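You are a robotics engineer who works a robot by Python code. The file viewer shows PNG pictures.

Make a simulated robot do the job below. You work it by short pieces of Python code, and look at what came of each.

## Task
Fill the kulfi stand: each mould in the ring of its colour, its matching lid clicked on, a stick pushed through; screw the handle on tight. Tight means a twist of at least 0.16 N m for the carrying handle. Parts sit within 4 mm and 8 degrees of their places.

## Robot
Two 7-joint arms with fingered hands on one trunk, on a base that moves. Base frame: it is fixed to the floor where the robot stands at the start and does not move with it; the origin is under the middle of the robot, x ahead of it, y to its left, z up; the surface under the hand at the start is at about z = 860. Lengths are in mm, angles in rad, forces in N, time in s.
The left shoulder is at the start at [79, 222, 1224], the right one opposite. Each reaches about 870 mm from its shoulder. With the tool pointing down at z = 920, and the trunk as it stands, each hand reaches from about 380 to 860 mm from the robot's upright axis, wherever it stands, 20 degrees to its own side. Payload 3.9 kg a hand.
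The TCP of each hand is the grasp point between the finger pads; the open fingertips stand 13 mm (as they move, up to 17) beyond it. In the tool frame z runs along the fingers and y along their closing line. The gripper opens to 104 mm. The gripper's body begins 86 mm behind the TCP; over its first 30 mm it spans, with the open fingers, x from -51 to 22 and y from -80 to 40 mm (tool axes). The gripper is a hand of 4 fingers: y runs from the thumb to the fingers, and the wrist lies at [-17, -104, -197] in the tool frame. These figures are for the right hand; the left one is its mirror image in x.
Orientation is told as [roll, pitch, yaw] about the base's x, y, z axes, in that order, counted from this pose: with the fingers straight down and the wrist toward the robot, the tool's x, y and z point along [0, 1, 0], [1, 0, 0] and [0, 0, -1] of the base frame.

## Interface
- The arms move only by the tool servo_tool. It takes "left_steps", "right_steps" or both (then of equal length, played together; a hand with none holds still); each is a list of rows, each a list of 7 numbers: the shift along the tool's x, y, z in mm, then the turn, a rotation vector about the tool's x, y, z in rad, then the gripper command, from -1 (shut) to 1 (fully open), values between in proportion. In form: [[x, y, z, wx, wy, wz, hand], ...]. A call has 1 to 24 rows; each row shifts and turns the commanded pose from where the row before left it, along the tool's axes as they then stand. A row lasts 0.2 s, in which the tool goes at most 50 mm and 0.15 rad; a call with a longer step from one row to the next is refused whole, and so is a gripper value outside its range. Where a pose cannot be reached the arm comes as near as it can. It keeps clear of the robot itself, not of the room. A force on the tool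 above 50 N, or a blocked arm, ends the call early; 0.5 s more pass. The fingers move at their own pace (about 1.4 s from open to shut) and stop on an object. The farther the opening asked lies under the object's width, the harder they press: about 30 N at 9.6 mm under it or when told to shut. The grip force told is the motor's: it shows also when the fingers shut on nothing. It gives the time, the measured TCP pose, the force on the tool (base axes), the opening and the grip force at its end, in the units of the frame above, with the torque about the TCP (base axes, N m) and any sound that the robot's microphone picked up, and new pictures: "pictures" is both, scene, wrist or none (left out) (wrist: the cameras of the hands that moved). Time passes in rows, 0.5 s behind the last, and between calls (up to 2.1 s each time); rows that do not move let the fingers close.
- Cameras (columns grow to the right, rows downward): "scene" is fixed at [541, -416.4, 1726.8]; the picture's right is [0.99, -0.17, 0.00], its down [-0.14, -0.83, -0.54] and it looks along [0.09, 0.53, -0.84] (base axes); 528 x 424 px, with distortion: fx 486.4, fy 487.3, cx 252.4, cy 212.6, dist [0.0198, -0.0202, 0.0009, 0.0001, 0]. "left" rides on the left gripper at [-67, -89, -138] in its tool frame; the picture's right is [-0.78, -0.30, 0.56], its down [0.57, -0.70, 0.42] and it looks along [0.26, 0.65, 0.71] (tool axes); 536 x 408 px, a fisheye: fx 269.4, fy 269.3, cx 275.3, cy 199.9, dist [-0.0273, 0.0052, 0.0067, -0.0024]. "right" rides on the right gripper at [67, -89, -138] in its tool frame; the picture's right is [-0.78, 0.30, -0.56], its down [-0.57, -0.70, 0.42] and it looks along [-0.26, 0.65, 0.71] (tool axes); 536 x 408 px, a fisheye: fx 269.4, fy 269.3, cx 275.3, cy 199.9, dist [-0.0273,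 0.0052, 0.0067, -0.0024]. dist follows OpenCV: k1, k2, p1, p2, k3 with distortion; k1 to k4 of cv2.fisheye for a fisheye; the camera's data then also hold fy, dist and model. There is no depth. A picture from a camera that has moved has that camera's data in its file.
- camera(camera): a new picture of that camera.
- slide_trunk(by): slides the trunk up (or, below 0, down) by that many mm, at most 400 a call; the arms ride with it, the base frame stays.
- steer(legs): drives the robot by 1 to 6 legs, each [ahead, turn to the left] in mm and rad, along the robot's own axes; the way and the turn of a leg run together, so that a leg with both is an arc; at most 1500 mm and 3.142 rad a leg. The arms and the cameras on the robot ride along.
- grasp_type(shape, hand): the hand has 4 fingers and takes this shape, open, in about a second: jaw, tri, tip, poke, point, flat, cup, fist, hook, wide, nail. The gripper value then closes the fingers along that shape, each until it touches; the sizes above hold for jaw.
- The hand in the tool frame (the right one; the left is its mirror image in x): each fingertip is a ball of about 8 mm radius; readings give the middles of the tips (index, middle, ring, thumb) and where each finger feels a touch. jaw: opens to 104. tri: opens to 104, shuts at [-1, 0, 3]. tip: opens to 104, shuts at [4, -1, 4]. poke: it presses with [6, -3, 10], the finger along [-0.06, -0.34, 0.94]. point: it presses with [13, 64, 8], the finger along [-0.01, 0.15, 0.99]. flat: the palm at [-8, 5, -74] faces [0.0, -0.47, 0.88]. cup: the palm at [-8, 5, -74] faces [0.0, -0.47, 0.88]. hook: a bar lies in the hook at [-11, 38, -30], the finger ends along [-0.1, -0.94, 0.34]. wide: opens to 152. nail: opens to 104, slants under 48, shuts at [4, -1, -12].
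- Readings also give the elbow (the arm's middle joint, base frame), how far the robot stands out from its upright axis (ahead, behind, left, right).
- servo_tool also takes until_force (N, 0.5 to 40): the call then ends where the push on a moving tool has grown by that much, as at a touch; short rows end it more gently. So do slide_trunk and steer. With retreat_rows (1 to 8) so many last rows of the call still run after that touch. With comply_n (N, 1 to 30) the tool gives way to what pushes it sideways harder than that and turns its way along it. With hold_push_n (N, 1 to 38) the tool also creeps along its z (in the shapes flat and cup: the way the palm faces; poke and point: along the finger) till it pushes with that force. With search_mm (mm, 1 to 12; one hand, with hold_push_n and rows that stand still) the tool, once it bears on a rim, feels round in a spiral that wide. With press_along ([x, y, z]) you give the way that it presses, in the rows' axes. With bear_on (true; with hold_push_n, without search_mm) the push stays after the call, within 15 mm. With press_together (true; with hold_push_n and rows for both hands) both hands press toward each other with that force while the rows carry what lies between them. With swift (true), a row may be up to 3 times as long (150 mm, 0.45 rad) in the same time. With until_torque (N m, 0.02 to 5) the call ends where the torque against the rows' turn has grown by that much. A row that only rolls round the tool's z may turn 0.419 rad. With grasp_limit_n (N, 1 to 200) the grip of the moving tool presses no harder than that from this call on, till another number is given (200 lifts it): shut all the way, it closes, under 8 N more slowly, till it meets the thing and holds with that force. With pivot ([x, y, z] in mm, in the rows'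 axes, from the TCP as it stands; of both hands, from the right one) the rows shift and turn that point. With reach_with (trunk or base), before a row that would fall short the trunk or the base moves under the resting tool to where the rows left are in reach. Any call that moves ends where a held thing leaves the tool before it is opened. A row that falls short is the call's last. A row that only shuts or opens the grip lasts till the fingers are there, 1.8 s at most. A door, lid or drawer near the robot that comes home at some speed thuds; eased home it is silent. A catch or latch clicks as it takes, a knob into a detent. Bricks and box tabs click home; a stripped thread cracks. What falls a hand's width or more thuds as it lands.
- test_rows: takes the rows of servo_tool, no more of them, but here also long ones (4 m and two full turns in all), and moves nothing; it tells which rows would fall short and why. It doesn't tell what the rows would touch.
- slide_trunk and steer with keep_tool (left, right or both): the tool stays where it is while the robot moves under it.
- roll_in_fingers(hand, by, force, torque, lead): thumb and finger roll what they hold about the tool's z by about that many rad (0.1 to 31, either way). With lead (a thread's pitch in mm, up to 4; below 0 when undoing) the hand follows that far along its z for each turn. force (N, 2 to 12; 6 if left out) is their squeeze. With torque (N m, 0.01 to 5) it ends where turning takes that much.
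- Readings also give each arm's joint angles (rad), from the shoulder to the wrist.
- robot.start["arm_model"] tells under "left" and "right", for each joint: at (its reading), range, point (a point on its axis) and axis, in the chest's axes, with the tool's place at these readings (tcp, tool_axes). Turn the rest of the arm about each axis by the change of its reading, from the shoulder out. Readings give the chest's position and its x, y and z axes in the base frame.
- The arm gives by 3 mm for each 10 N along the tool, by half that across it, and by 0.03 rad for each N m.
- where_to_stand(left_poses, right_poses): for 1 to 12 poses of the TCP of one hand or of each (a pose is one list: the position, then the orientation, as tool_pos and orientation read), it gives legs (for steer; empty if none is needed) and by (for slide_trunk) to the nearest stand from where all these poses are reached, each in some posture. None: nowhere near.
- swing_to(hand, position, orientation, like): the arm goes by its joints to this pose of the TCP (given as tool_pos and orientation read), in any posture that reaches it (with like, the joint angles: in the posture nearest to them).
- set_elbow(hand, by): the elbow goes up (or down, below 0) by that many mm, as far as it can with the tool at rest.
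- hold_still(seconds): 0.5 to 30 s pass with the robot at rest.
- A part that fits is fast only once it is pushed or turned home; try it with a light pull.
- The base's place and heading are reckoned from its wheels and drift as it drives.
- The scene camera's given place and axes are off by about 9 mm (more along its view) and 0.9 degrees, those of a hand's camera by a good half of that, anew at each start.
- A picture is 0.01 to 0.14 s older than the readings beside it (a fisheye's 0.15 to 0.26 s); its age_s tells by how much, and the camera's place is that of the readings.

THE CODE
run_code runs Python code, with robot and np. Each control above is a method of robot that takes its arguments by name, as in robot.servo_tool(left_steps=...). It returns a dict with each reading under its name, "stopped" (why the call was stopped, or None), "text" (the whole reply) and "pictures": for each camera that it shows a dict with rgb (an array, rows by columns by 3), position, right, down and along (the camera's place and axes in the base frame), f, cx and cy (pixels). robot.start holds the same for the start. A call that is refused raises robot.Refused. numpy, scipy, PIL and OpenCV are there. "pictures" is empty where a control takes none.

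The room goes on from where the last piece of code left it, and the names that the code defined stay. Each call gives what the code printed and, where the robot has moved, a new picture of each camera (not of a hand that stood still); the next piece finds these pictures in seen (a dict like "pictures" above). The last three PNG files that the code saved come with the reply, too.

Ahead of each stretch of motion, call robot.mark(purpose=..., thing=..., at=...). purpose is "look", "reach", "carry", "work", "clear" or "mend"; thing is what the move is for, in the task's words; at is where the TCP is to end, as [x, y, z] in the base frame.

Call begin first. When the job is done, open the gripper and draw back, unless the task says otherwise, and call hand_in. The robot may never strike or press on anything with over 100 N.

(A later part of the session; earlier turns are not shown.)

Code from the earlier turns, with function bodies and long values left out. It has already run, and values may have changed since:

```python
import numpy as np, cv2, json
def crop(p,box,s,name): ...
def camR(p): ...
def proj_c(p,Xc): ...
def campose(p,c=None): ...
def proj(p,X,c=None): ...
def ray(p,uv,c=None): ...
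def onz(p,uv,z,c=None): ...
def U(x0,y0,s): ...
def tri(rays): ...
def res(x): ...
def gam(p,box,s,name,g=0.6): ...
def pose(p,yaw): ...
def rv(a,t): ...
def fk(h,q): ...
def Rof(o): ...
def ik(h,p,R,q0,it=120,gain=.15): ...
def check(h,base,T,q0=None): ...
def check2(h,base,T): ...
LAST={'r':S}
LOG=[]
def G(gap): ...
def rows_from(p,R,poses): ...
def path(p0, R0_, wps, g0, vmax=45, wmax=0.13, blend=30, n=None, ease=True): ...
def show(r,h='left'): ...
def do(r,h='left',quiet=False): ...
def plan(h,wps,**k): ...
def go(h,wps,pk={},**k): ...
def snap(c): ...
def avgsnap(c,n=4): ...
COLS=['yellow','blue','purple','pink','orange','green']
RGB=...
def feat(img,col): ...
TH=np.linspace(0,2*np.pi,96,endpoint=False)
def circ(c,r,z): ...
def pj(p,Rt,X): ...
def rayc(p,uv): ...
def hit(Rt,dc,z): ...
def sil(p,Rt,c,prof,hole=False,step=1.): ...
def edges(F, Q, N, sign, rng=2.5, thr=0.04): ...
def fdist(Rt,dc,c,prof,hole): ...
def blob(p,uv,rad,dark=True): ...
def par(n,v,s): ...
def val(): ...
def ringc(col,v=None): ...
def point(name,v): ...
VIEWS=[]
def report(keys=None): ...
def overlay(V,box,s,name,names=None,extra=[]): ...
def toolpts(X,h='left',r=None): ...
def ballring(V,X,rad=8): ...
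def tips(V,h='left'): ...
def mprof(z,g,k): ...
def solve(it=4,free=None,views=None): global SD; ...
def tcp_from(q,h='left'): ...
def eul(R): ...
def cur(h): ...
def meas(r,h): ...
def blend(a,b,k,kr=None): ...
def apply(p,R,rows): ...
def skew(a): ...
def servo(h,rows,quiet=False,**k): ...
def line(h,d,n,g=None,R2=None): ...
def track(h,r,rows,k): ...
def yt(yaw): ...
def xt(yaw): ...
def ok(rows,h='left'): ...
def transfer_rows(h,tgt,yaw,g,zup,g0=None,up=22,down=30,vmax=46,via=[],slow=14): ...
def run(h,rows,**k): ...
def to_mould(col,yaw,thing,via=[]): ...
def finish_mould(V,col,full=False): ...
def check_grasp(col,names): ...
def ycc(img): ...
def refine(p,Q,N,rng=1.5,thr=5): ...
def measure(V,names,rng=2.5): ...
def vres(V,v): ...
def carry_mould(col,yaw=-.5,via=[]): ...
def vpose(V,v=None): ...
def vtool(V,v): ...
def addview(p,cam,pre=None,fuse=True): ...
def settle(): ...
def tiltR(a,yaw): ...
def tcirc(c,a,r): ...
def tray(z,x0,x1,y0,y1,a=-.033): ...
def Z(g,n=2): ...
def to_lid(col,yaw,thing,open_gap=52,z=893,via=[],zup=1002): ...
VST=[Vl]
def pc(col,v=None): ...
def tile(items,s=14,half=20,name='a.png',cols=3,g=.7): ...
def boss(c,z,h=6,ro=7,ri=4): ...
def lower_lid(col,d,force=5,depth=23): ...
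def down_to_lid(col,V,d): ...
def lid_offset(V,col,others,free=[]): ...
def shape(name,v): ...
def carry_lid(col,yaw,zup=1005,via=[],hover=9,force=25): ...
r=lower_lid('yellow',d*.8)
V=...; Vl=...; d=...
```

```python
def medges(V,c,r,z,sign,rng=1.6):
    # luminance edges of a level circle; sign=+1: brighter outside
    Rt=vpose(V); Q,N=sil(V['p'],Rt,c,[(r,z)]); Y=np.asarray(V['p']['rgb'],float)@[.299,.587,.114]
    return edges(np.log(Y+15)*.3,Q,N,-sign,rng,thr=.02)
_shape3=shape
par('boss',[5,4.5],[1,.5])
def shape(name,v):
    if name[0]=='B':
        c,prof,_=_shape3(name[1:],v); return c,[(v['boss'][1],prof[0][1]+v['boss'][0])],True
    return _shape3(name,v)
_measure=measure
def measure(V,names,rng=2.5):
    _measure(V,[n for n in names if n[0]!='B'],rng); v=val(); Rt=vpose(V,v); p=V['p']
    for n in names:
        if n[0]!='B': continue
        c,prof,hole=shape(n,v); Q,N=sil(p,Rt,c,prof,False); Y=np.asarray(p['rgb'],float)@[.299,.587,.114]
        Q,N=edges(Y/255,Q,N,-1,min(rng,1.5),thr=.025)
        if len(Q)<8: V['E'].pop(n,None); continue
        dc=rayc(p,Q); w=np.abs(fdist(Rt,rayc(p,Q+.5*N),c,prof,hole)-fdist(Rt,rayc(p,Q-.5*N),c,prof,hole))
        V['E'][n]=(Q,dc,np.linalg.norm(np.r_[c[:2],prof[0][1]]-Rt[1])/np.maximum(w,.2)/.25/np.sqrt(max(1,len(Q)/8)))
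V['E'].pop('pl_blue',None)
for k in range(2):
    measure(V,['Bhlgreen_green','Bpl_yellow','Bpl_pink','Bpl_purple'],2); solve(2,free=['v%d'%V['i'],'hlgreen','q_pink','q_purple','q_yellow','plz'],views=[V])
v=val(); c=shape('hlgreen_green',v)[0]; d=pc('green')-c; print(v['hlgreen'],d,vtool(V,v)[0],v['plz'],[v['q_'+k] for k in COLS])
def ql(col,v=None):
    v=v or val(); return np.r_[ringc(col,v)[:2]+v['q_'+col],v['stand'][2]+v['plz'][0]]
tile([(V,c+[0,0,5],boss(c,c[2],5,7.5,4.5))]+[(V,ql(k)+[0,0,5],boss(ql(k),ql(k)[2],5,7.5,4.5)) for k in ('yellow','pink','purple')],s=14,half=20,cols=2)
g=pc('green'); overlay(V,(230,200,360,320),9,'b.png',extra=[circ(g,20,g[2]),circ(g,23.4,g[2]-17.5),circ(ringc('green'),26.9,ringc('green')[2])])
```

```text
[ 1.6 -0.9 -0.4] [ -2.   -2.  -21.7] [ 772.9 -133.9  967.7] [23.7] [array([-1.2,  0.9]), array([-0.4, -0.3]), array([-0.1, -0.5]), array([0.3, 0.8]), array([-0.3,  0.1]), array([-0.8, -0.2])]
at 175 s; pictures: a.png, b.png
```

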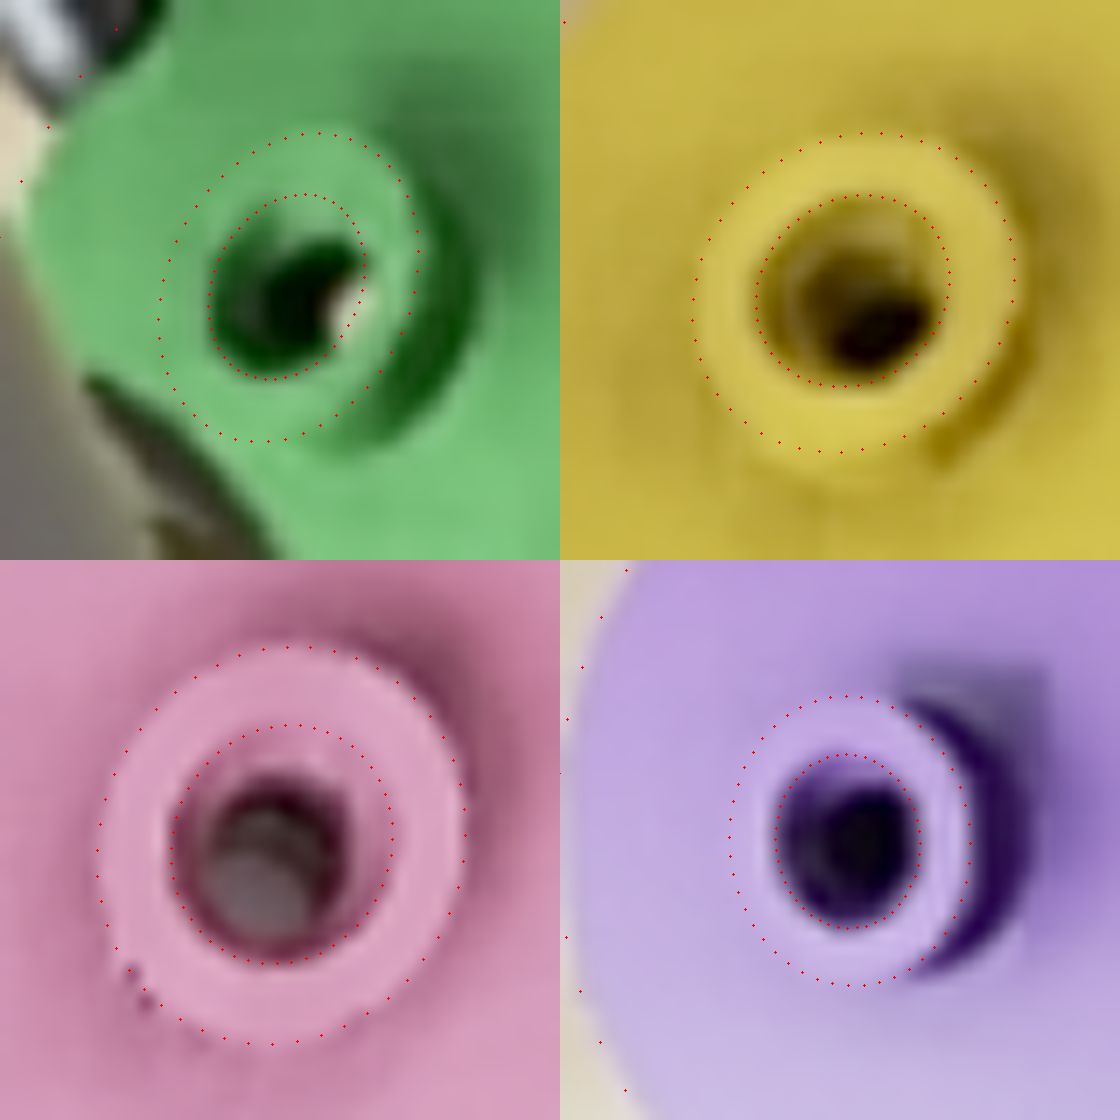

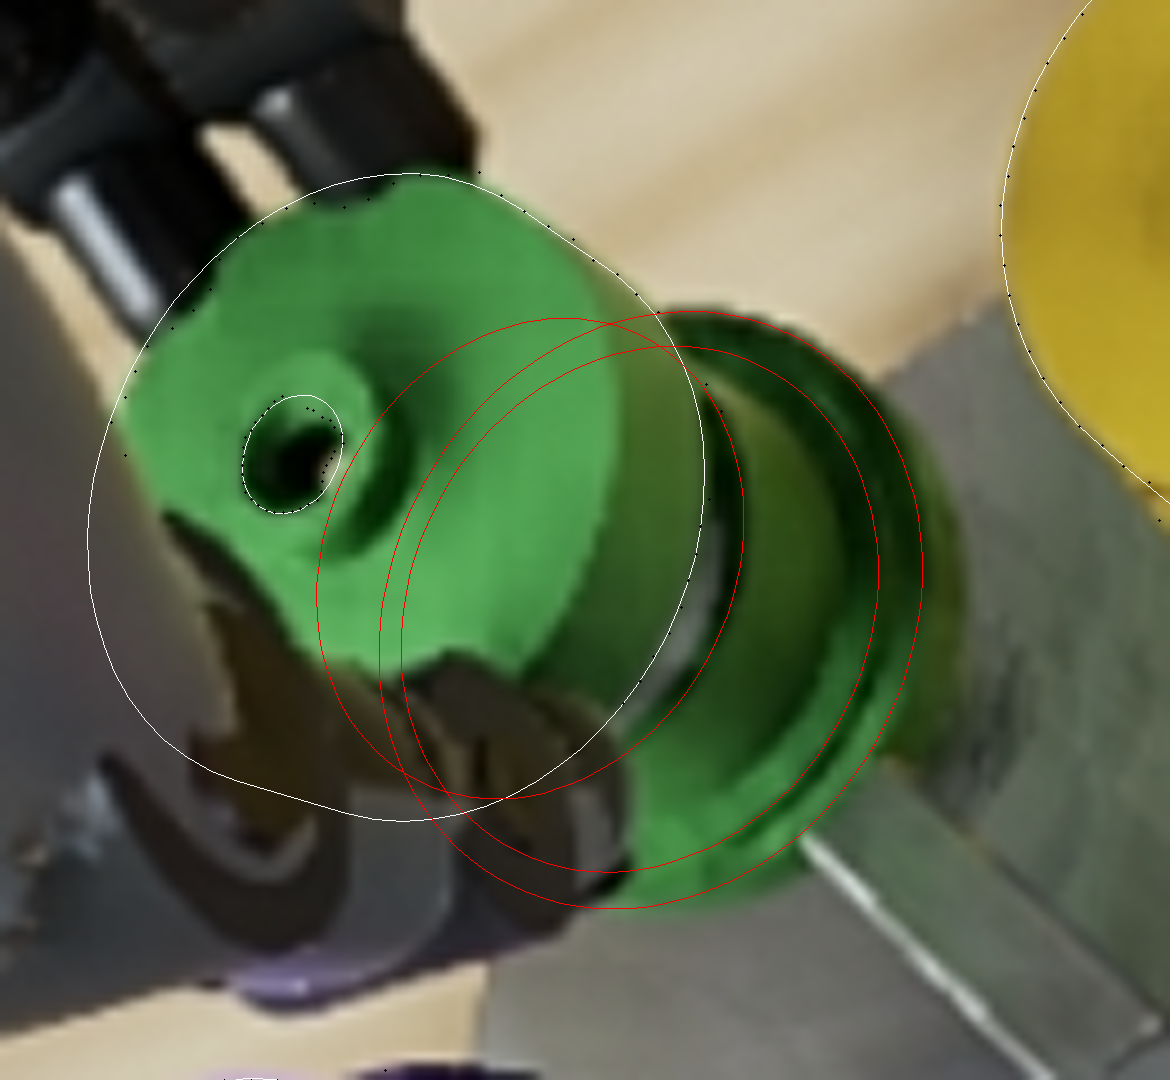

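```python
Vgl=V
r=lower_lid('green',d*.9,depth=22.5)
v=val(); print([v['s%d'%i] for i in range(6)],v['stick'])
def stickm(c,top,blk,rh=7,lh=48,rt=2.5):
    return [circ(c,rh,top-2),circ(c,rh-2,top),circ(c,rh,top-lh),circ(c,rt,blk)]
top,blk=v['stick']
X=VST[0]
overlay(X,(220,110,420,408),5,'a.png',extra=sum([stickm(v['s%d'%i],top,blk) for i in (3,4,5)],[]))
X=[X for X in VIEWS if X['i']==15][0]
overlay(X,(230,60,480,200),5,'b.png',extra=sum([stickm(v['s%d'%i],top,blk) for i in range(6)],[]))
```

```text
{'t': 177.7, 'stopped': "stopped in row 8 (left hand): the force on the tool changed by as much as was asked; the commanded pose now lies on the row's line, as far along as the tool got", 'tool_pos': [771.9, -136.8, 948.1], 'orientation': [0.004, -0.003, -0.049], 'ft_force': [0.0, 0.4, 1.0], 'ft_torque': [-0.01, -0.04, 0.01], 'finger_gap': 34.7, 'grasp_force': 25.5, 'fingertips': [[-9.1, 25.5, 3.9], [10.9, 25.9, 3.4], [29.0, -3.6, -65.0], [0.3, -28.1, 2.9]], 'joint angles': [1.072, 0.202, -0.901, 1.126, 0.387, -1.333, 1.084]}
   > left_touch: [[-6.6, 21.1, 4.0], [9.9, 22.4, 3.9], -, [-0.1, -23.0, 3.2]]
   > left joints allow a turn about the tool's z of: [1.396, -0.698]
   > heard: snap
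   > stopped in row 8 (left hand): the force on the tool changed by as much as was asked; the commanded pose now lies on the row's line, as far along as the tool got
   meas-pred [ 2.6 -0.6  3.4] [0.0021, -0.0052, 0.0002] cmd [ 770.6 -136.3  948.8] [0.0009, 0.0004, -0.0491]
[array([630.9, 123.4]), array([683.9, 121.7]), array([736.9, 119.9]), array([790.1, 118.9]), array([843.3, 117.4]), array([896.1, 114.2])] [963.7 904.6]
at 178 s; pictures: scene, left, a.png, b.png
```

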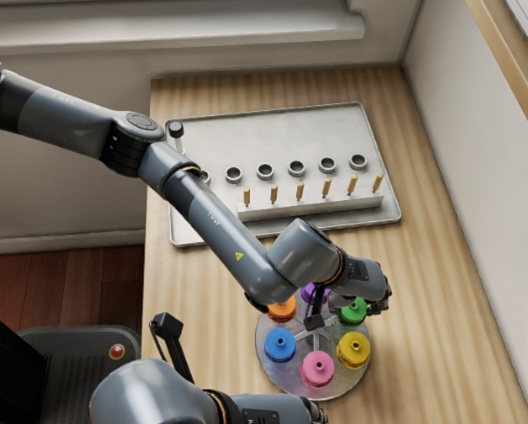

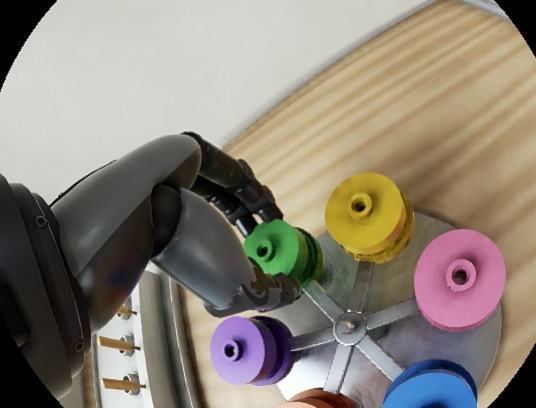

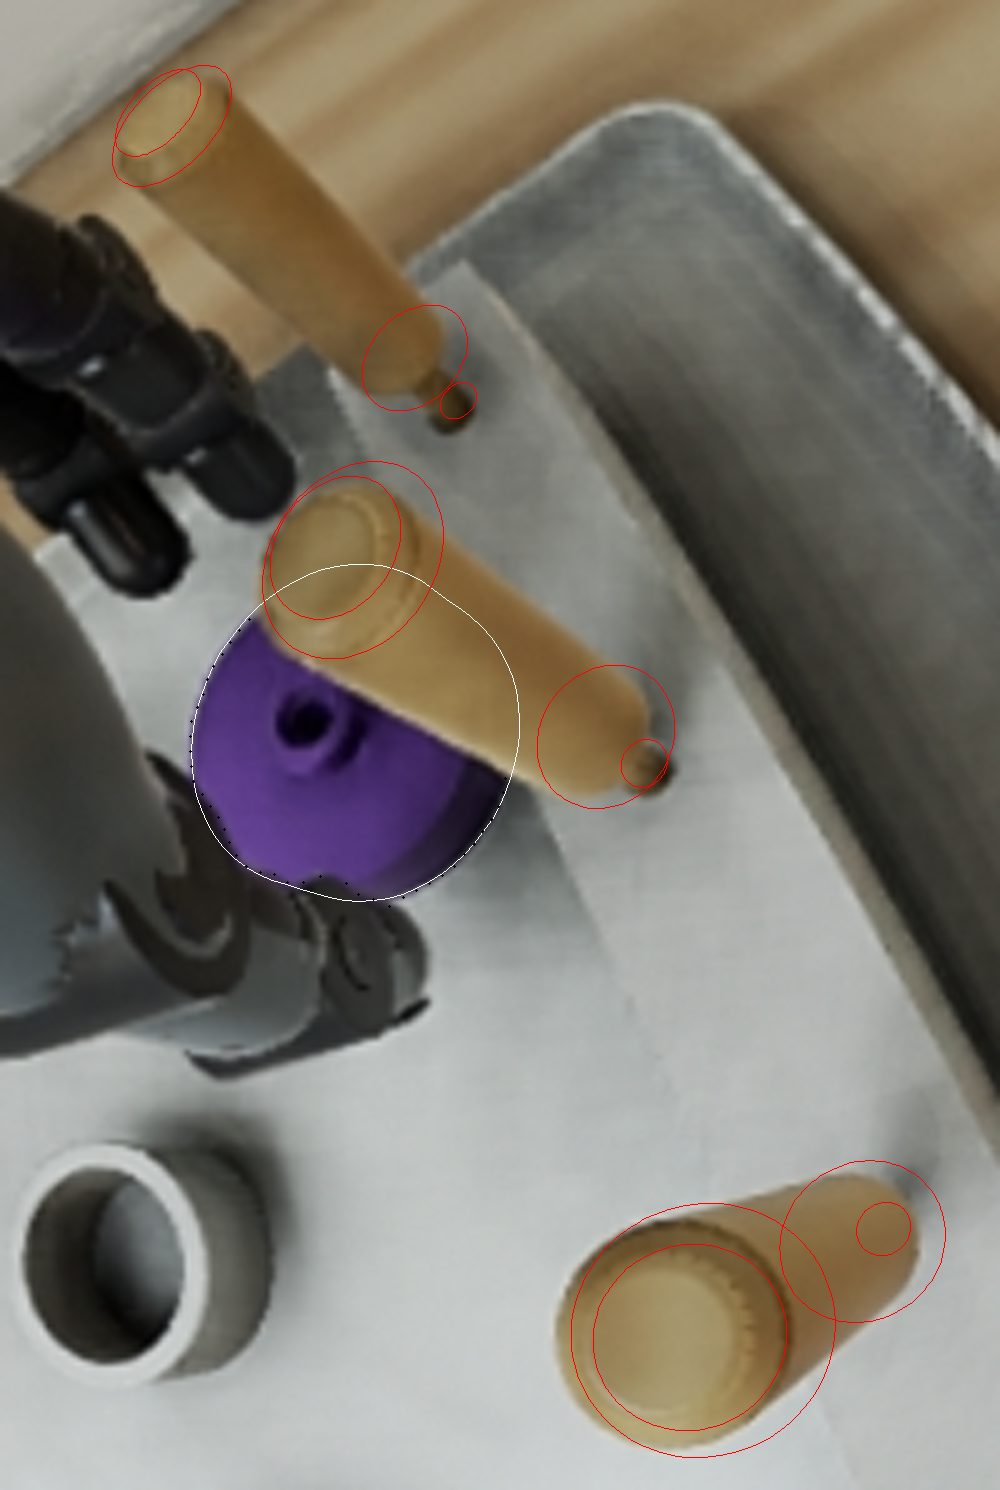

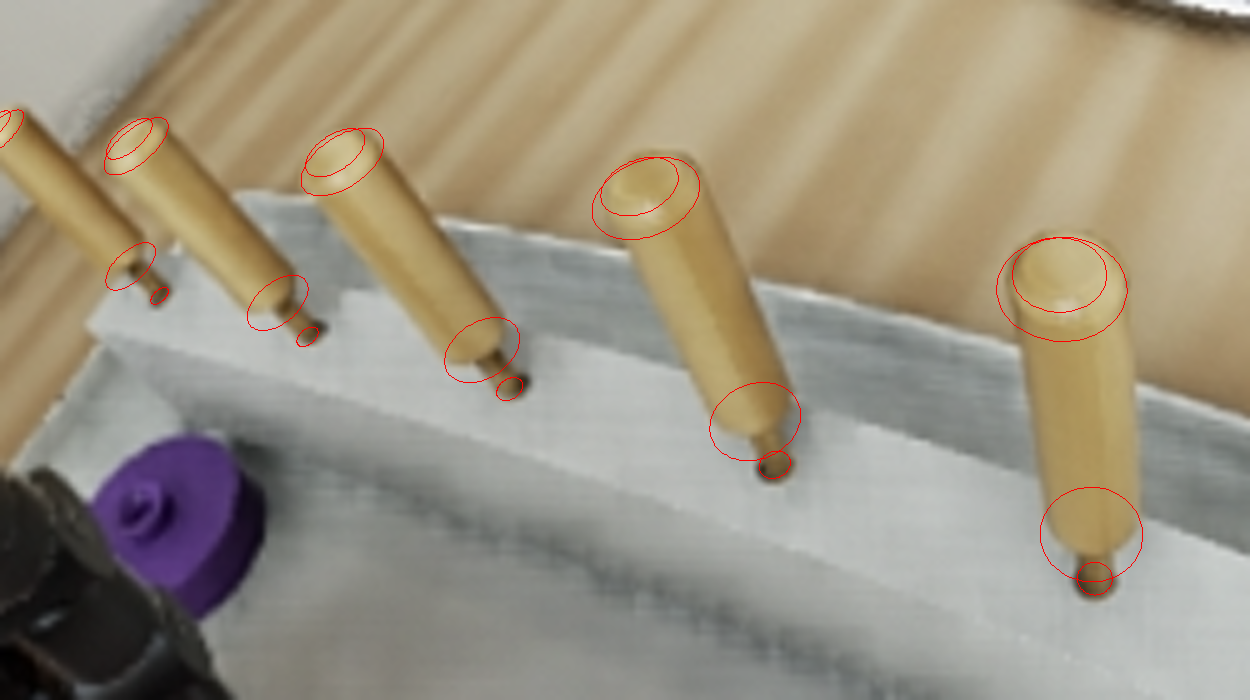

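```python
RGB['stick']=(205,165,95)
def cz(c,z):
    z=np.asarray(z,float)
    return (c[0]+c[3]*(z-c[2]),c[1]+c[4]*(z-c[2])) if len(c)==5 else (c[0]+0*z,c[1]+0*z)
def circ(c,r,z):
    x,y=cz(c,z); return np.c_[x+r*np.cos(TH),y+r*np.sin(TH),np.full(len(TH),z)]
def fdist(Rt,dc,c,prof,hole):
    d=dc@Rt[0].T; o=Rt[1]
    if hole or len(prof)==1:
        zs=np.array([z for r,z in prof]); rs=np.array([r for r,z in prof]); s=(zs[None,:]-o[2])/d[:,2:3]; x,y=cz(c,zs)
        f=np.hypot(o[0]+d[:,0:1]*s-x,o[1]+d[:,1:2]*s-y)-rs; return f.max(1)
    def off(z):
        s=(z-o[2])/d[:,2]; x,y=cz(c,z); return np.c_[o[0]+d[:,0]*s-x,o[1]+d[:,1]*s-y]
    best=np.full(len(d),1e9); a=off(prof[0][1])
    for (r0,z0),(r1,z1) in zip(prof[:-1],prof[1:]):
        b=off(z1); e=b-a; L=np.linalg.norm(e,axis=1)+1e-9; u=e/L[:,None]; t0=-(a*u).sum(1); h=np.abs(a[:,0]*u[:,1]-a[:,1]*u[:,0])
        k=np.clip((r1-r0)/L,-.999,.999); t=np.clip((t0+h*k/np.sqrt(1-k*k))/L,0,1)
        best=np.minimum(best,np.linalg.norm(a+e*t[:,None],axis=1)-(r0+(r1-r0)*t)); a=b
    return best
par('sshape',[6,45,2.5],[1,4,.4])
for i in range(6): par('sl%d'%i,[0,0],.015)
_shape4=shape
def shape(name,v):
    k,col=name.split('_')
    if col=='stick' and k[0] in 'ST':
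        i=k[1]; g=v['sshape']; top,blk=v['stick']; c=np.r_[v['s'+i],blk,v['sl'+i]]
        if k[0]=='S': return c,[(g[0]-1.8,top),(g[0],top-1.8),(g[0],top-g[1]+1),(g[0]-1,top-g[1])],False
    return _shape4(name,v)
def point(name,v):
    if name[:2]=='m_': return np.r_[v[name],v['ice']]
    if name=='h': return v['h']
    if name[0]=='s': return np.r_[v[name]+v['sl'+name[1]]*(v['stick'][0]-v['stick'][1]),v['stick'][0]]
    if name[0]=='b': return np.r_[v['s'+name[1]],v['stick'][1]]
VI={X['i']:X for X in VIEWS}; print([(X['i'],X['cam'],list(X['E'])[:2]) for X in VIEWS])
X=VST[0]; X['E']={}; VIEWS.append(X); VI[X['i']]=X; measure(X,['l_purple','l_orange'],2.5); X['E'].pop('l_orange',None)
SN=['S%d_stick'%i for i in range(6)]
use={X['i']:SN[3:],15:SN[1:5],13:SN[:4],6:SN[:3],5:SN[:3],22:SN[3:]}
fr=['sshape','stick']+['s%d'%i for i in range(6)]+['sl%d'%i for i in range(6)]+['v%d'%X['i']]
for k in range(4):
    for i,ns in use.items(): measure(VI[i],ns,[5,4,2.5,2][k])
    print(solve(2,free=fr,views=[Y for Y in VIEWS if Y['i'] in use or Y['Pt']]))
report(fr)
overlay(X,(220,110,420,408),4,'a.png'); overlay(VI[15],(230,60,480,200),5,'b.png'); overlay(VI[22],(330,100,536,270),5,'c.png')
```

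```text
[(0, 'scene', ['ro_yellow', 'ri_yellow']), (1, 'left', ['ro_yellow', 'ri_yellow']), (2, 'right', ['ro_yellow', 'ri_yellow']), (3, 'left', ['ro_yellow', 'ri_yellow']), (4, 'right', ['ro_yellow', 'ri_yellow']), (5, 'left', ['l_yellow', 'l_blue']), (6, 'left', ['mi_blue', 'mi_yellow']), (8, 'left', ['ro_blue', 'ri_blue']), (9, 'right', ['hb_blue', 'ro_pink']), (10, 'scene', ['hb_blue', 'ro_pink']), (11, 'left', ['mi_yellow', 'l_green']), (12, 'left', ['hyellow_yellow', 'ro_yellow']), (13, 'left', ['mi_purple', 'l_green']), (14, 'left', ['hpurple_purple', 'ro_orange']), (15, 'left', ['mi_pink', 'l_pink']), (16, 'left', ['hpink_pink', 'ro_orange']), (21, 'left', ['horange_orange', 'ro_orange']), (22, 'left', ['l_purple', 'l_orange']), (23, 'left', ['hgreen_green', 'ro_green']), (25, 'left', ['hlpurple_purple', 'pi_blue']), (26, 'left', ['l_orange']), (27, 'left', ['hlorange_orange', 'pi_blue']), (28, 'left', ['l_pink']), (29, 'left', ['hlpink_pink', 'pi_blue']), (30, 'left', ['l_blue']), (31, 'left', ['hlblue_blue', 'pl_orange']), (32, 'left', ['l_yellow']), (33, 'left', ['hlyellow_yellow', 'pl_blue']), (34, 'left', ['l_green']), (35, 'left', ['hlgreen_green', 'pl_pink'])]
0.2303189134286443
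0.226122172889025
0.22502510066648018
0.22450758001245255
sshape [6.37, 45.22, 2.5] +- [0.0249, 0.17, 0.4]
stick [964.42, 904.71] +- [0.13, 0.3]
s0 [630.91, 123.32] +- [0.18, 0.2]
s1 [683.78, 121.48] +- [0.17, 0.18]
s2 [736.7, 119.79] +- [0.24, 0.19]
s3 [790.21, 118.85] +- [0.12, 0.12]
s4 [842.89, 117.31] +- [0.18, 0.13]
s5 [895.66, 114.3] +- [0.27, 0.16]
sl0 [-0.0045, -0.0149] +- [0.0046, 0.0052]
sl1 [-0.0016, -0.0134] +- [0.0041, 0.0045]
sl2 [-0.0116, -0.0143] +- [0.006, 0.0048]
sl3 [0.003, 0.0108] +- [0.0023, 0.0027]
sl4 [0.0019, 0.0101] +- [0.0042, 0.0029]
sl5 [-0.006, -0.0169] +- [0.0069, 0.0033]
v24 [-1.67, -0.25, -1.39, -0.0003, -0.0014, 0.0007] +- [0.17, 0.21, 0.19, 0.0013, 0.001, 0.0013]
at 178 s; pictures: a.png, b.png, c.png
```

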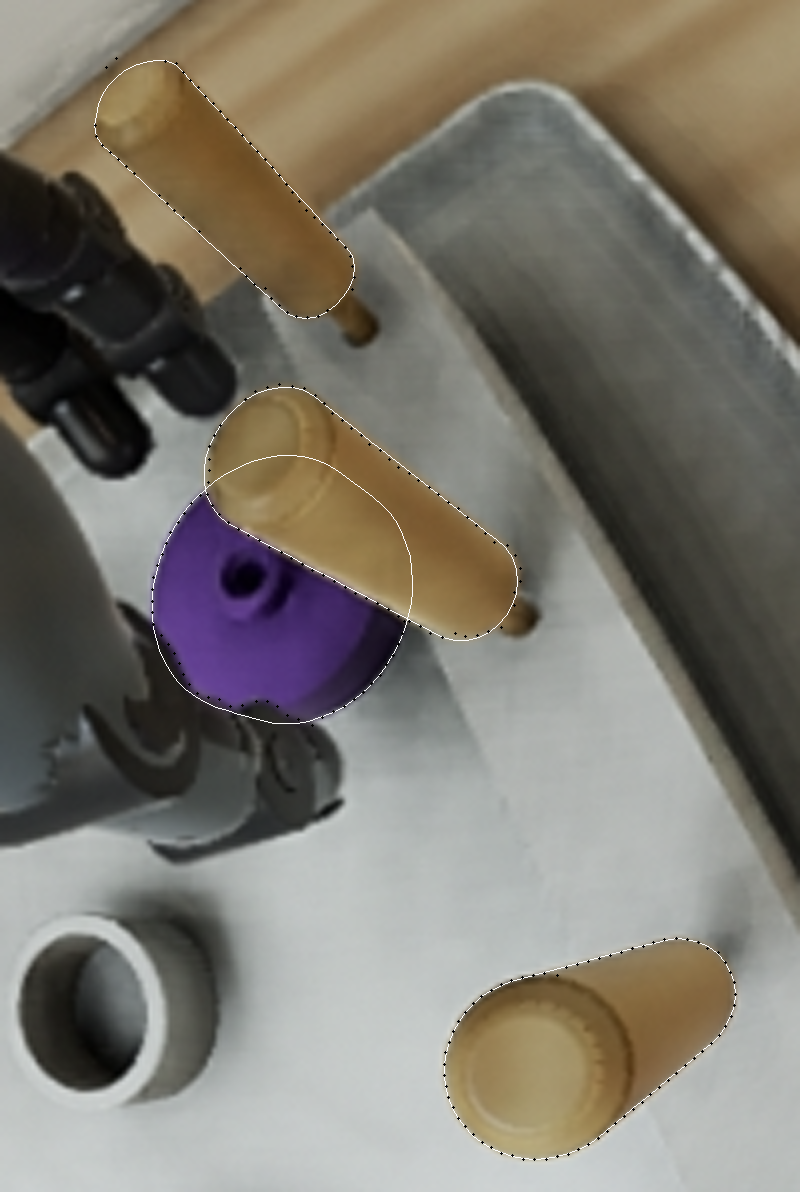

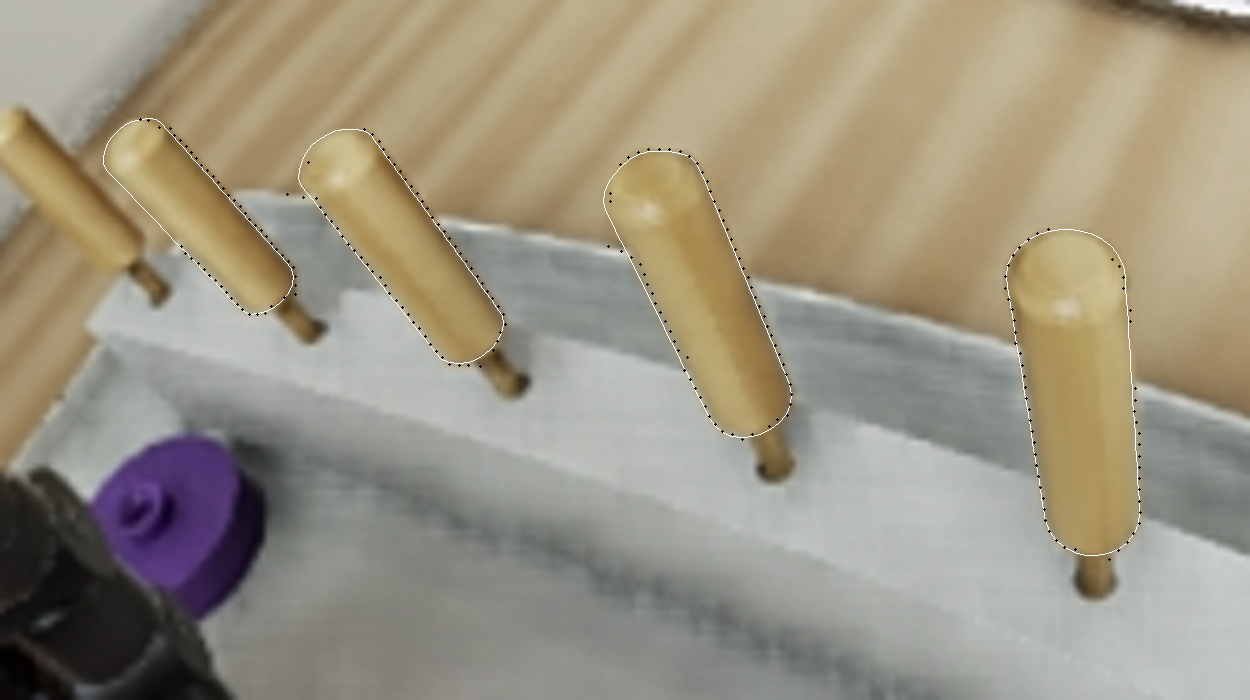

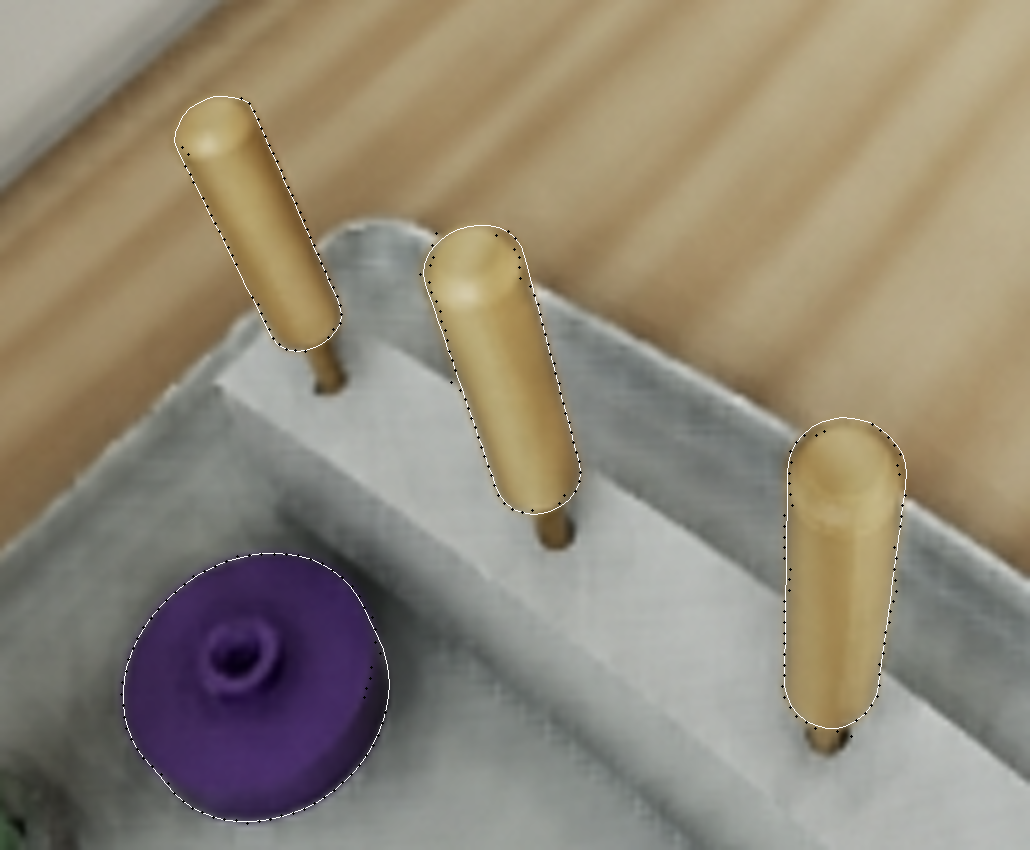

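```python
ZS=950.5
def stick_at(i,z,v=None):
    v=v or val(); return np.r_[v['s%d'%i]+v['sl%d'%i]*(z-v['stick'][1]),z]
def to_stick(i,yaw,thing,open_gap,zup=1003,up=22,sx=.5):
    tgt=stick_at(i,ZS-4)+[0,0,4]-sx*xt(yaw)
    p,R=cur('left'); robot.mark(purpose='clear',thing=thing,at=list(p)); servo('left',[[0,0,0,0,0,0,G(open_gap)]],quiet=True)
    rows=transfer_rows('left',tgt,yaw,G(28),zup,up=up,down=32,slow=13)+Z(G(28)); print(len(rows))
    if not ok(rows[:24]): return
    robot.mark(purpose='reach',thing='stick',at=list(tgt))
    r=run('left',rows)
    V=addview(avgsnap('left',2),'left'); ns=['S%d_stick'%j for j in range(i,min(6,i+3))]
    for k in range(2): measure(V,ns,3 if k==0 else 2); solve(2,free=['v%d'%V['i']],views=[V])
    v=val(); p,R=vtool(V,v); d=R.T@(stick_at(i,ZS-4)-p); print('stick in tool',d,'tcp',p,cur('left')[0]); return V,d
Vs,d=to_stick(0,-.6,'green lid',50)
overlay(Vs,(200,140,380,320),7,'a.png',extra=tips(Vs))
```

```text
16
{'t': 182.2, 'stopped': None, 'tool_pos': [629.5, 121.0, 949.6], 'orientation': [-0.002, 0.004, -0.6], 'ft_force': [-0.3, -0.1, -0.3], 'ft_torque': [0.0, 0.01, -0.04], 'finger_gap': 27.6, 'grasp_force': 0.0, 'fingertips': [[-8.3, 22.3, 3.8], [11.3, 22.3, 4.6], [29.7, -6.5, -53.3], [0.3, -22.9, 3.7]], 'joint angles': [0.253, 0.934, -0.37, 2.183, 0.805, -1.248, 0.356]}
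   > left_mean force: [0.4, 0.07, 0.11]
   > right_mean force: [0.13, -0.05, -0.16]
   > left joints allow a turn about the tool's z of: [3.491, -1.222]
   meas-pred [-1.1 -1.6  0.1] [0.0003, 0.0048, -0.0003] cmd [630.1 121.9 950.6] [-0.0003, 0.0005, -0.5997]
stick in tool [1.9 0.1 4.7] tcp [629.6 121.1 951.2] [630.1 121.9 950.6]
at 182 s; pictures: scene, left, a.png
```

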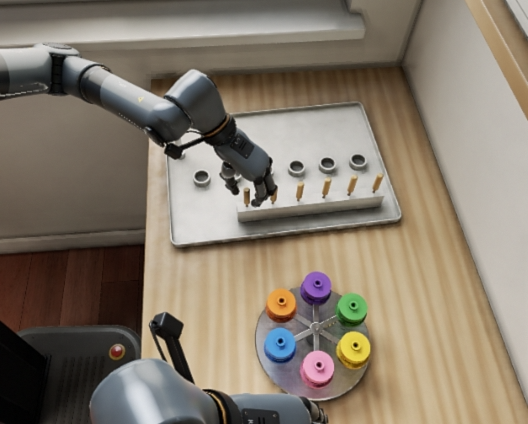

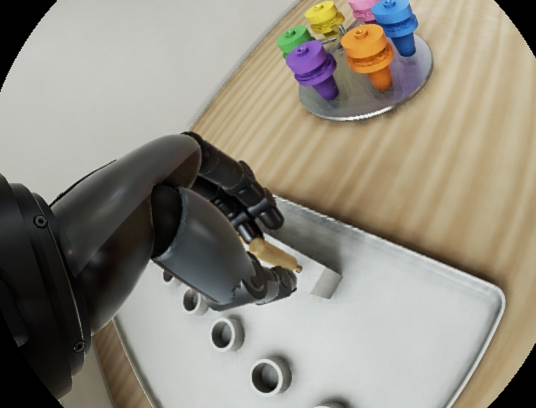

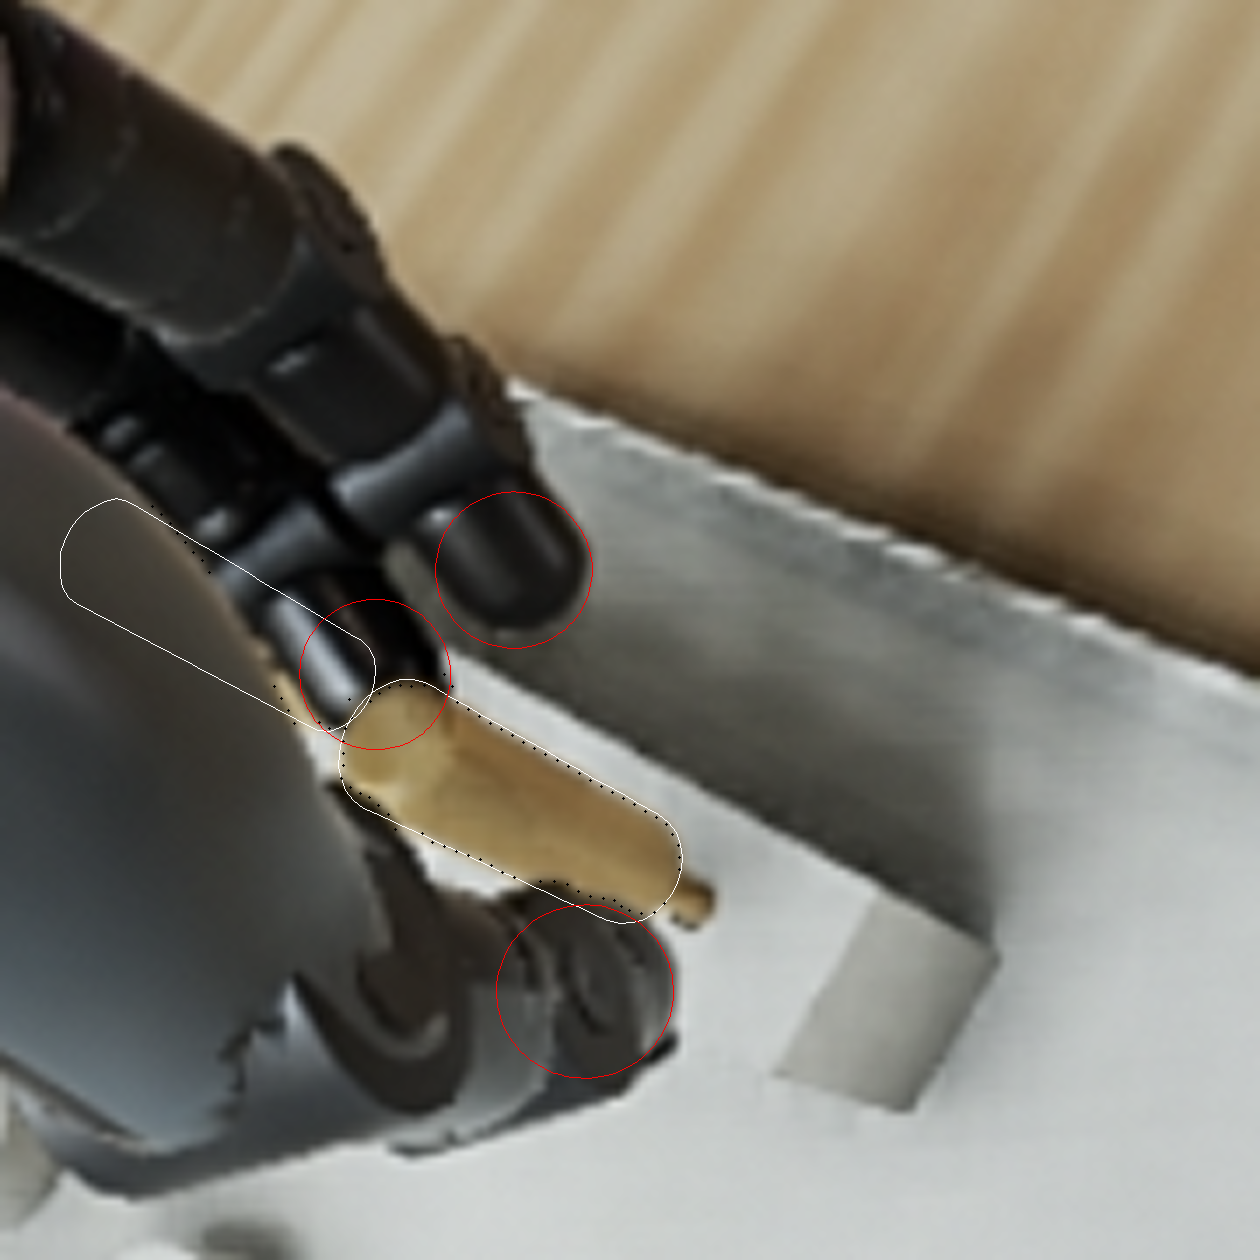

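```python
VIEWS[:]=[X for X in VIEWS if X is not Vs]
def close(force,thing):
    robot.mark(purpose='reach',thing=thing,at=list(cur('left')[0]))
    r=servo('left',[[0,0,0,0,0,0,-1]],grasp_limit_n=force,quiet=True)
    if r['left_grasp_force']<.6*force: r=servo('left',Z(-1,1),quiet=True)
    print(r['left_finger_gap'],r['left_grasp_force'],r['left_fingertips'],r.get('left_touch'),r['left_ft_force'],r['left_ft_torque']); return r
r=close(20,'stick')
crop(avgsnap('left',2),(220,190,340,310),9,'a.png')
```

```text
3.9 16.6 [[-8.4, 8.9, 2.1], [11.1, 10.4, 4.7], [29.6, -6.5, -60.7], [0.1, -9.1, 2.4]] [[-3.2, 6.8, 3.0], [8.3, 8.0, 4.3], None, [0.5, -3.2, 3.3]] [-0.1, -0.3, 0.8] [-0.01, -0.05, -0.01]
at 184 s; pictures: scene, left, a.png
```

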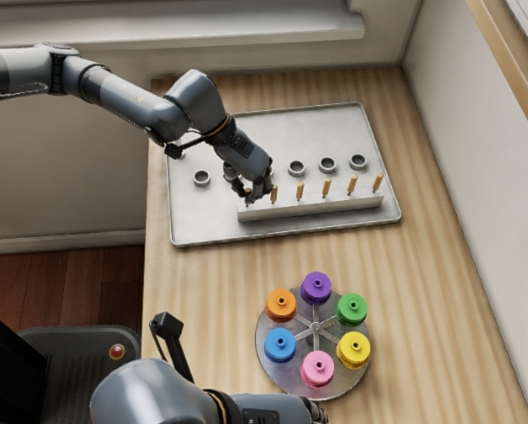

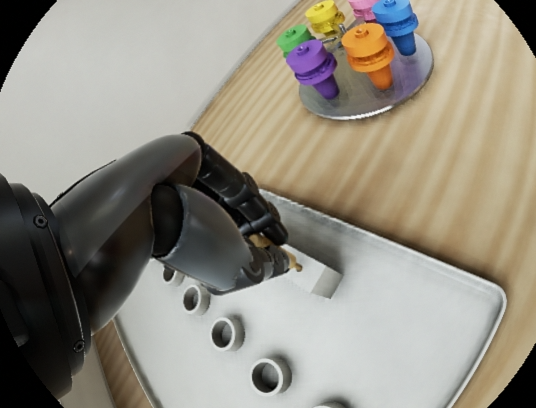

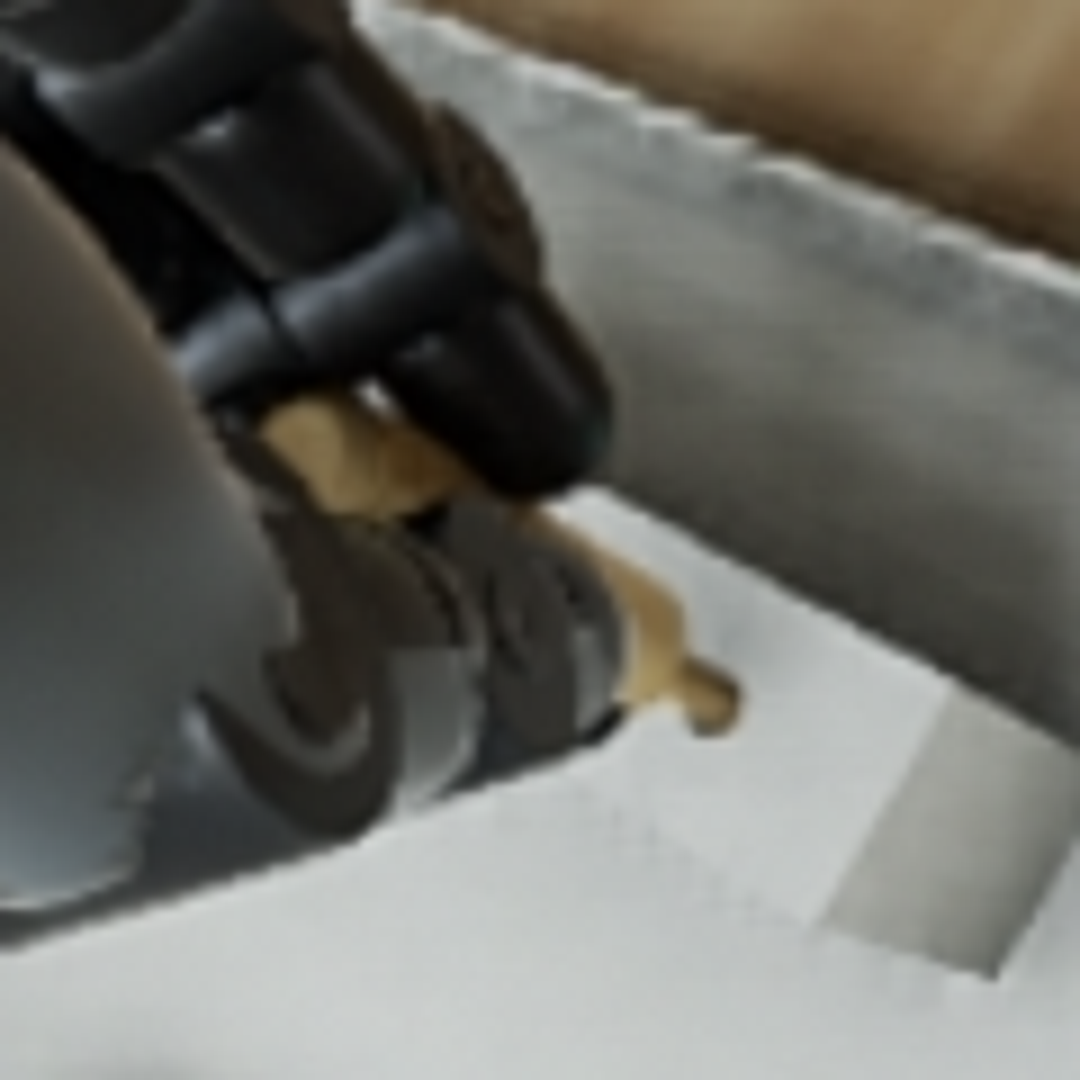

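```python
def carry_stick(col,yaw,tip=(2.2,1.),zh=1049,zup=1066,via=[],R2=None):
    p,R=cur('left'); c=ql(col); R2=Rof([0,0,yaw]) if R2 is None else R2
    tgt=np.r_[c[:2],zh-86]-R2@np.array([tip[0],tip[1],86])
    ps=[(p+[0,0,z],R,-1) for z in (7,20,36,54)]; a=p+[0,0,54]; u=np.r_[(tgt-p)[:2],0]; u/=np.linalg.norm(u)
    ps+=path(a,R,[(np.r_[p[:2],zup]+u*40,R,-1)]+via+[(np.r_[tgt[:2],zup],R2,-1),(tgt,R2,-1)],-1,vmax=44,blend=16)
    rows=rows_from(p,R,ps)+Z(-1); print(len(rows))
    if not ok(rows[:24]): return
    robot.mark(purpose='carry',thing='stick',at=[tgt[0],tgt[1],987])
    r=run('left',rows)
    return addview(avgsnap('left',4),'left'),addview(avgsnap('right',4),'right'),addview(avgsnap('scene',4),'scene')
VL,VR,VS=carry_stick('pink',-.6)
crop(VL['p'],(250,200,410,360),7,'a.png'); crop(VR['p'],(90,110,210,230),9,'b.png'); crop(VS['p'],(280,310,380,410),10,'c.png')
```

```text
17
{'t': 187.8, 'stopped': None, 'tool_pos': [687.4, -222.1, 1051.6], 'orientation': [0.0, 0.003, -0.601], 'ft_force': [-0.1, -0.2, -0.3], 'ft_torque': [-0.01, 0.01, 0.01], 'finger_gap': 4.0, 'grasp_force': 20.4, 'fingertips': [[-6.1, 6.9, 3.4], [11.1, 11.6, 4.1], [30.6, -3.9, -63.5], [0.4, -6.6, 1.6]], 'joint angles': [1.192, 0.232, -0.871, 1.395, 0.679, -1.381, 0.719]}
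   > left_mean force: [-0.03, -0.04, 0.37]
   > left_touch: [[-2.4, 5.8, 3.2], [8.6, 8.0, 4.2], -, [2.1, -2.5, 2.3]]
   > right_mean force: [0.36, -0.19, 0.32]
   > left joints allow a turn about the tool's z of: [1.222, -0.873]
   meas-pred [1.  0.5 2.8] [0.0009, 0.0017, -0.0016] cmd [ 686.2 -222.8 1049.8] [-0.0008, -0.0002, -0.5999]
at 188 s; pictures: scene, left, a.png, b.png, c.png
```

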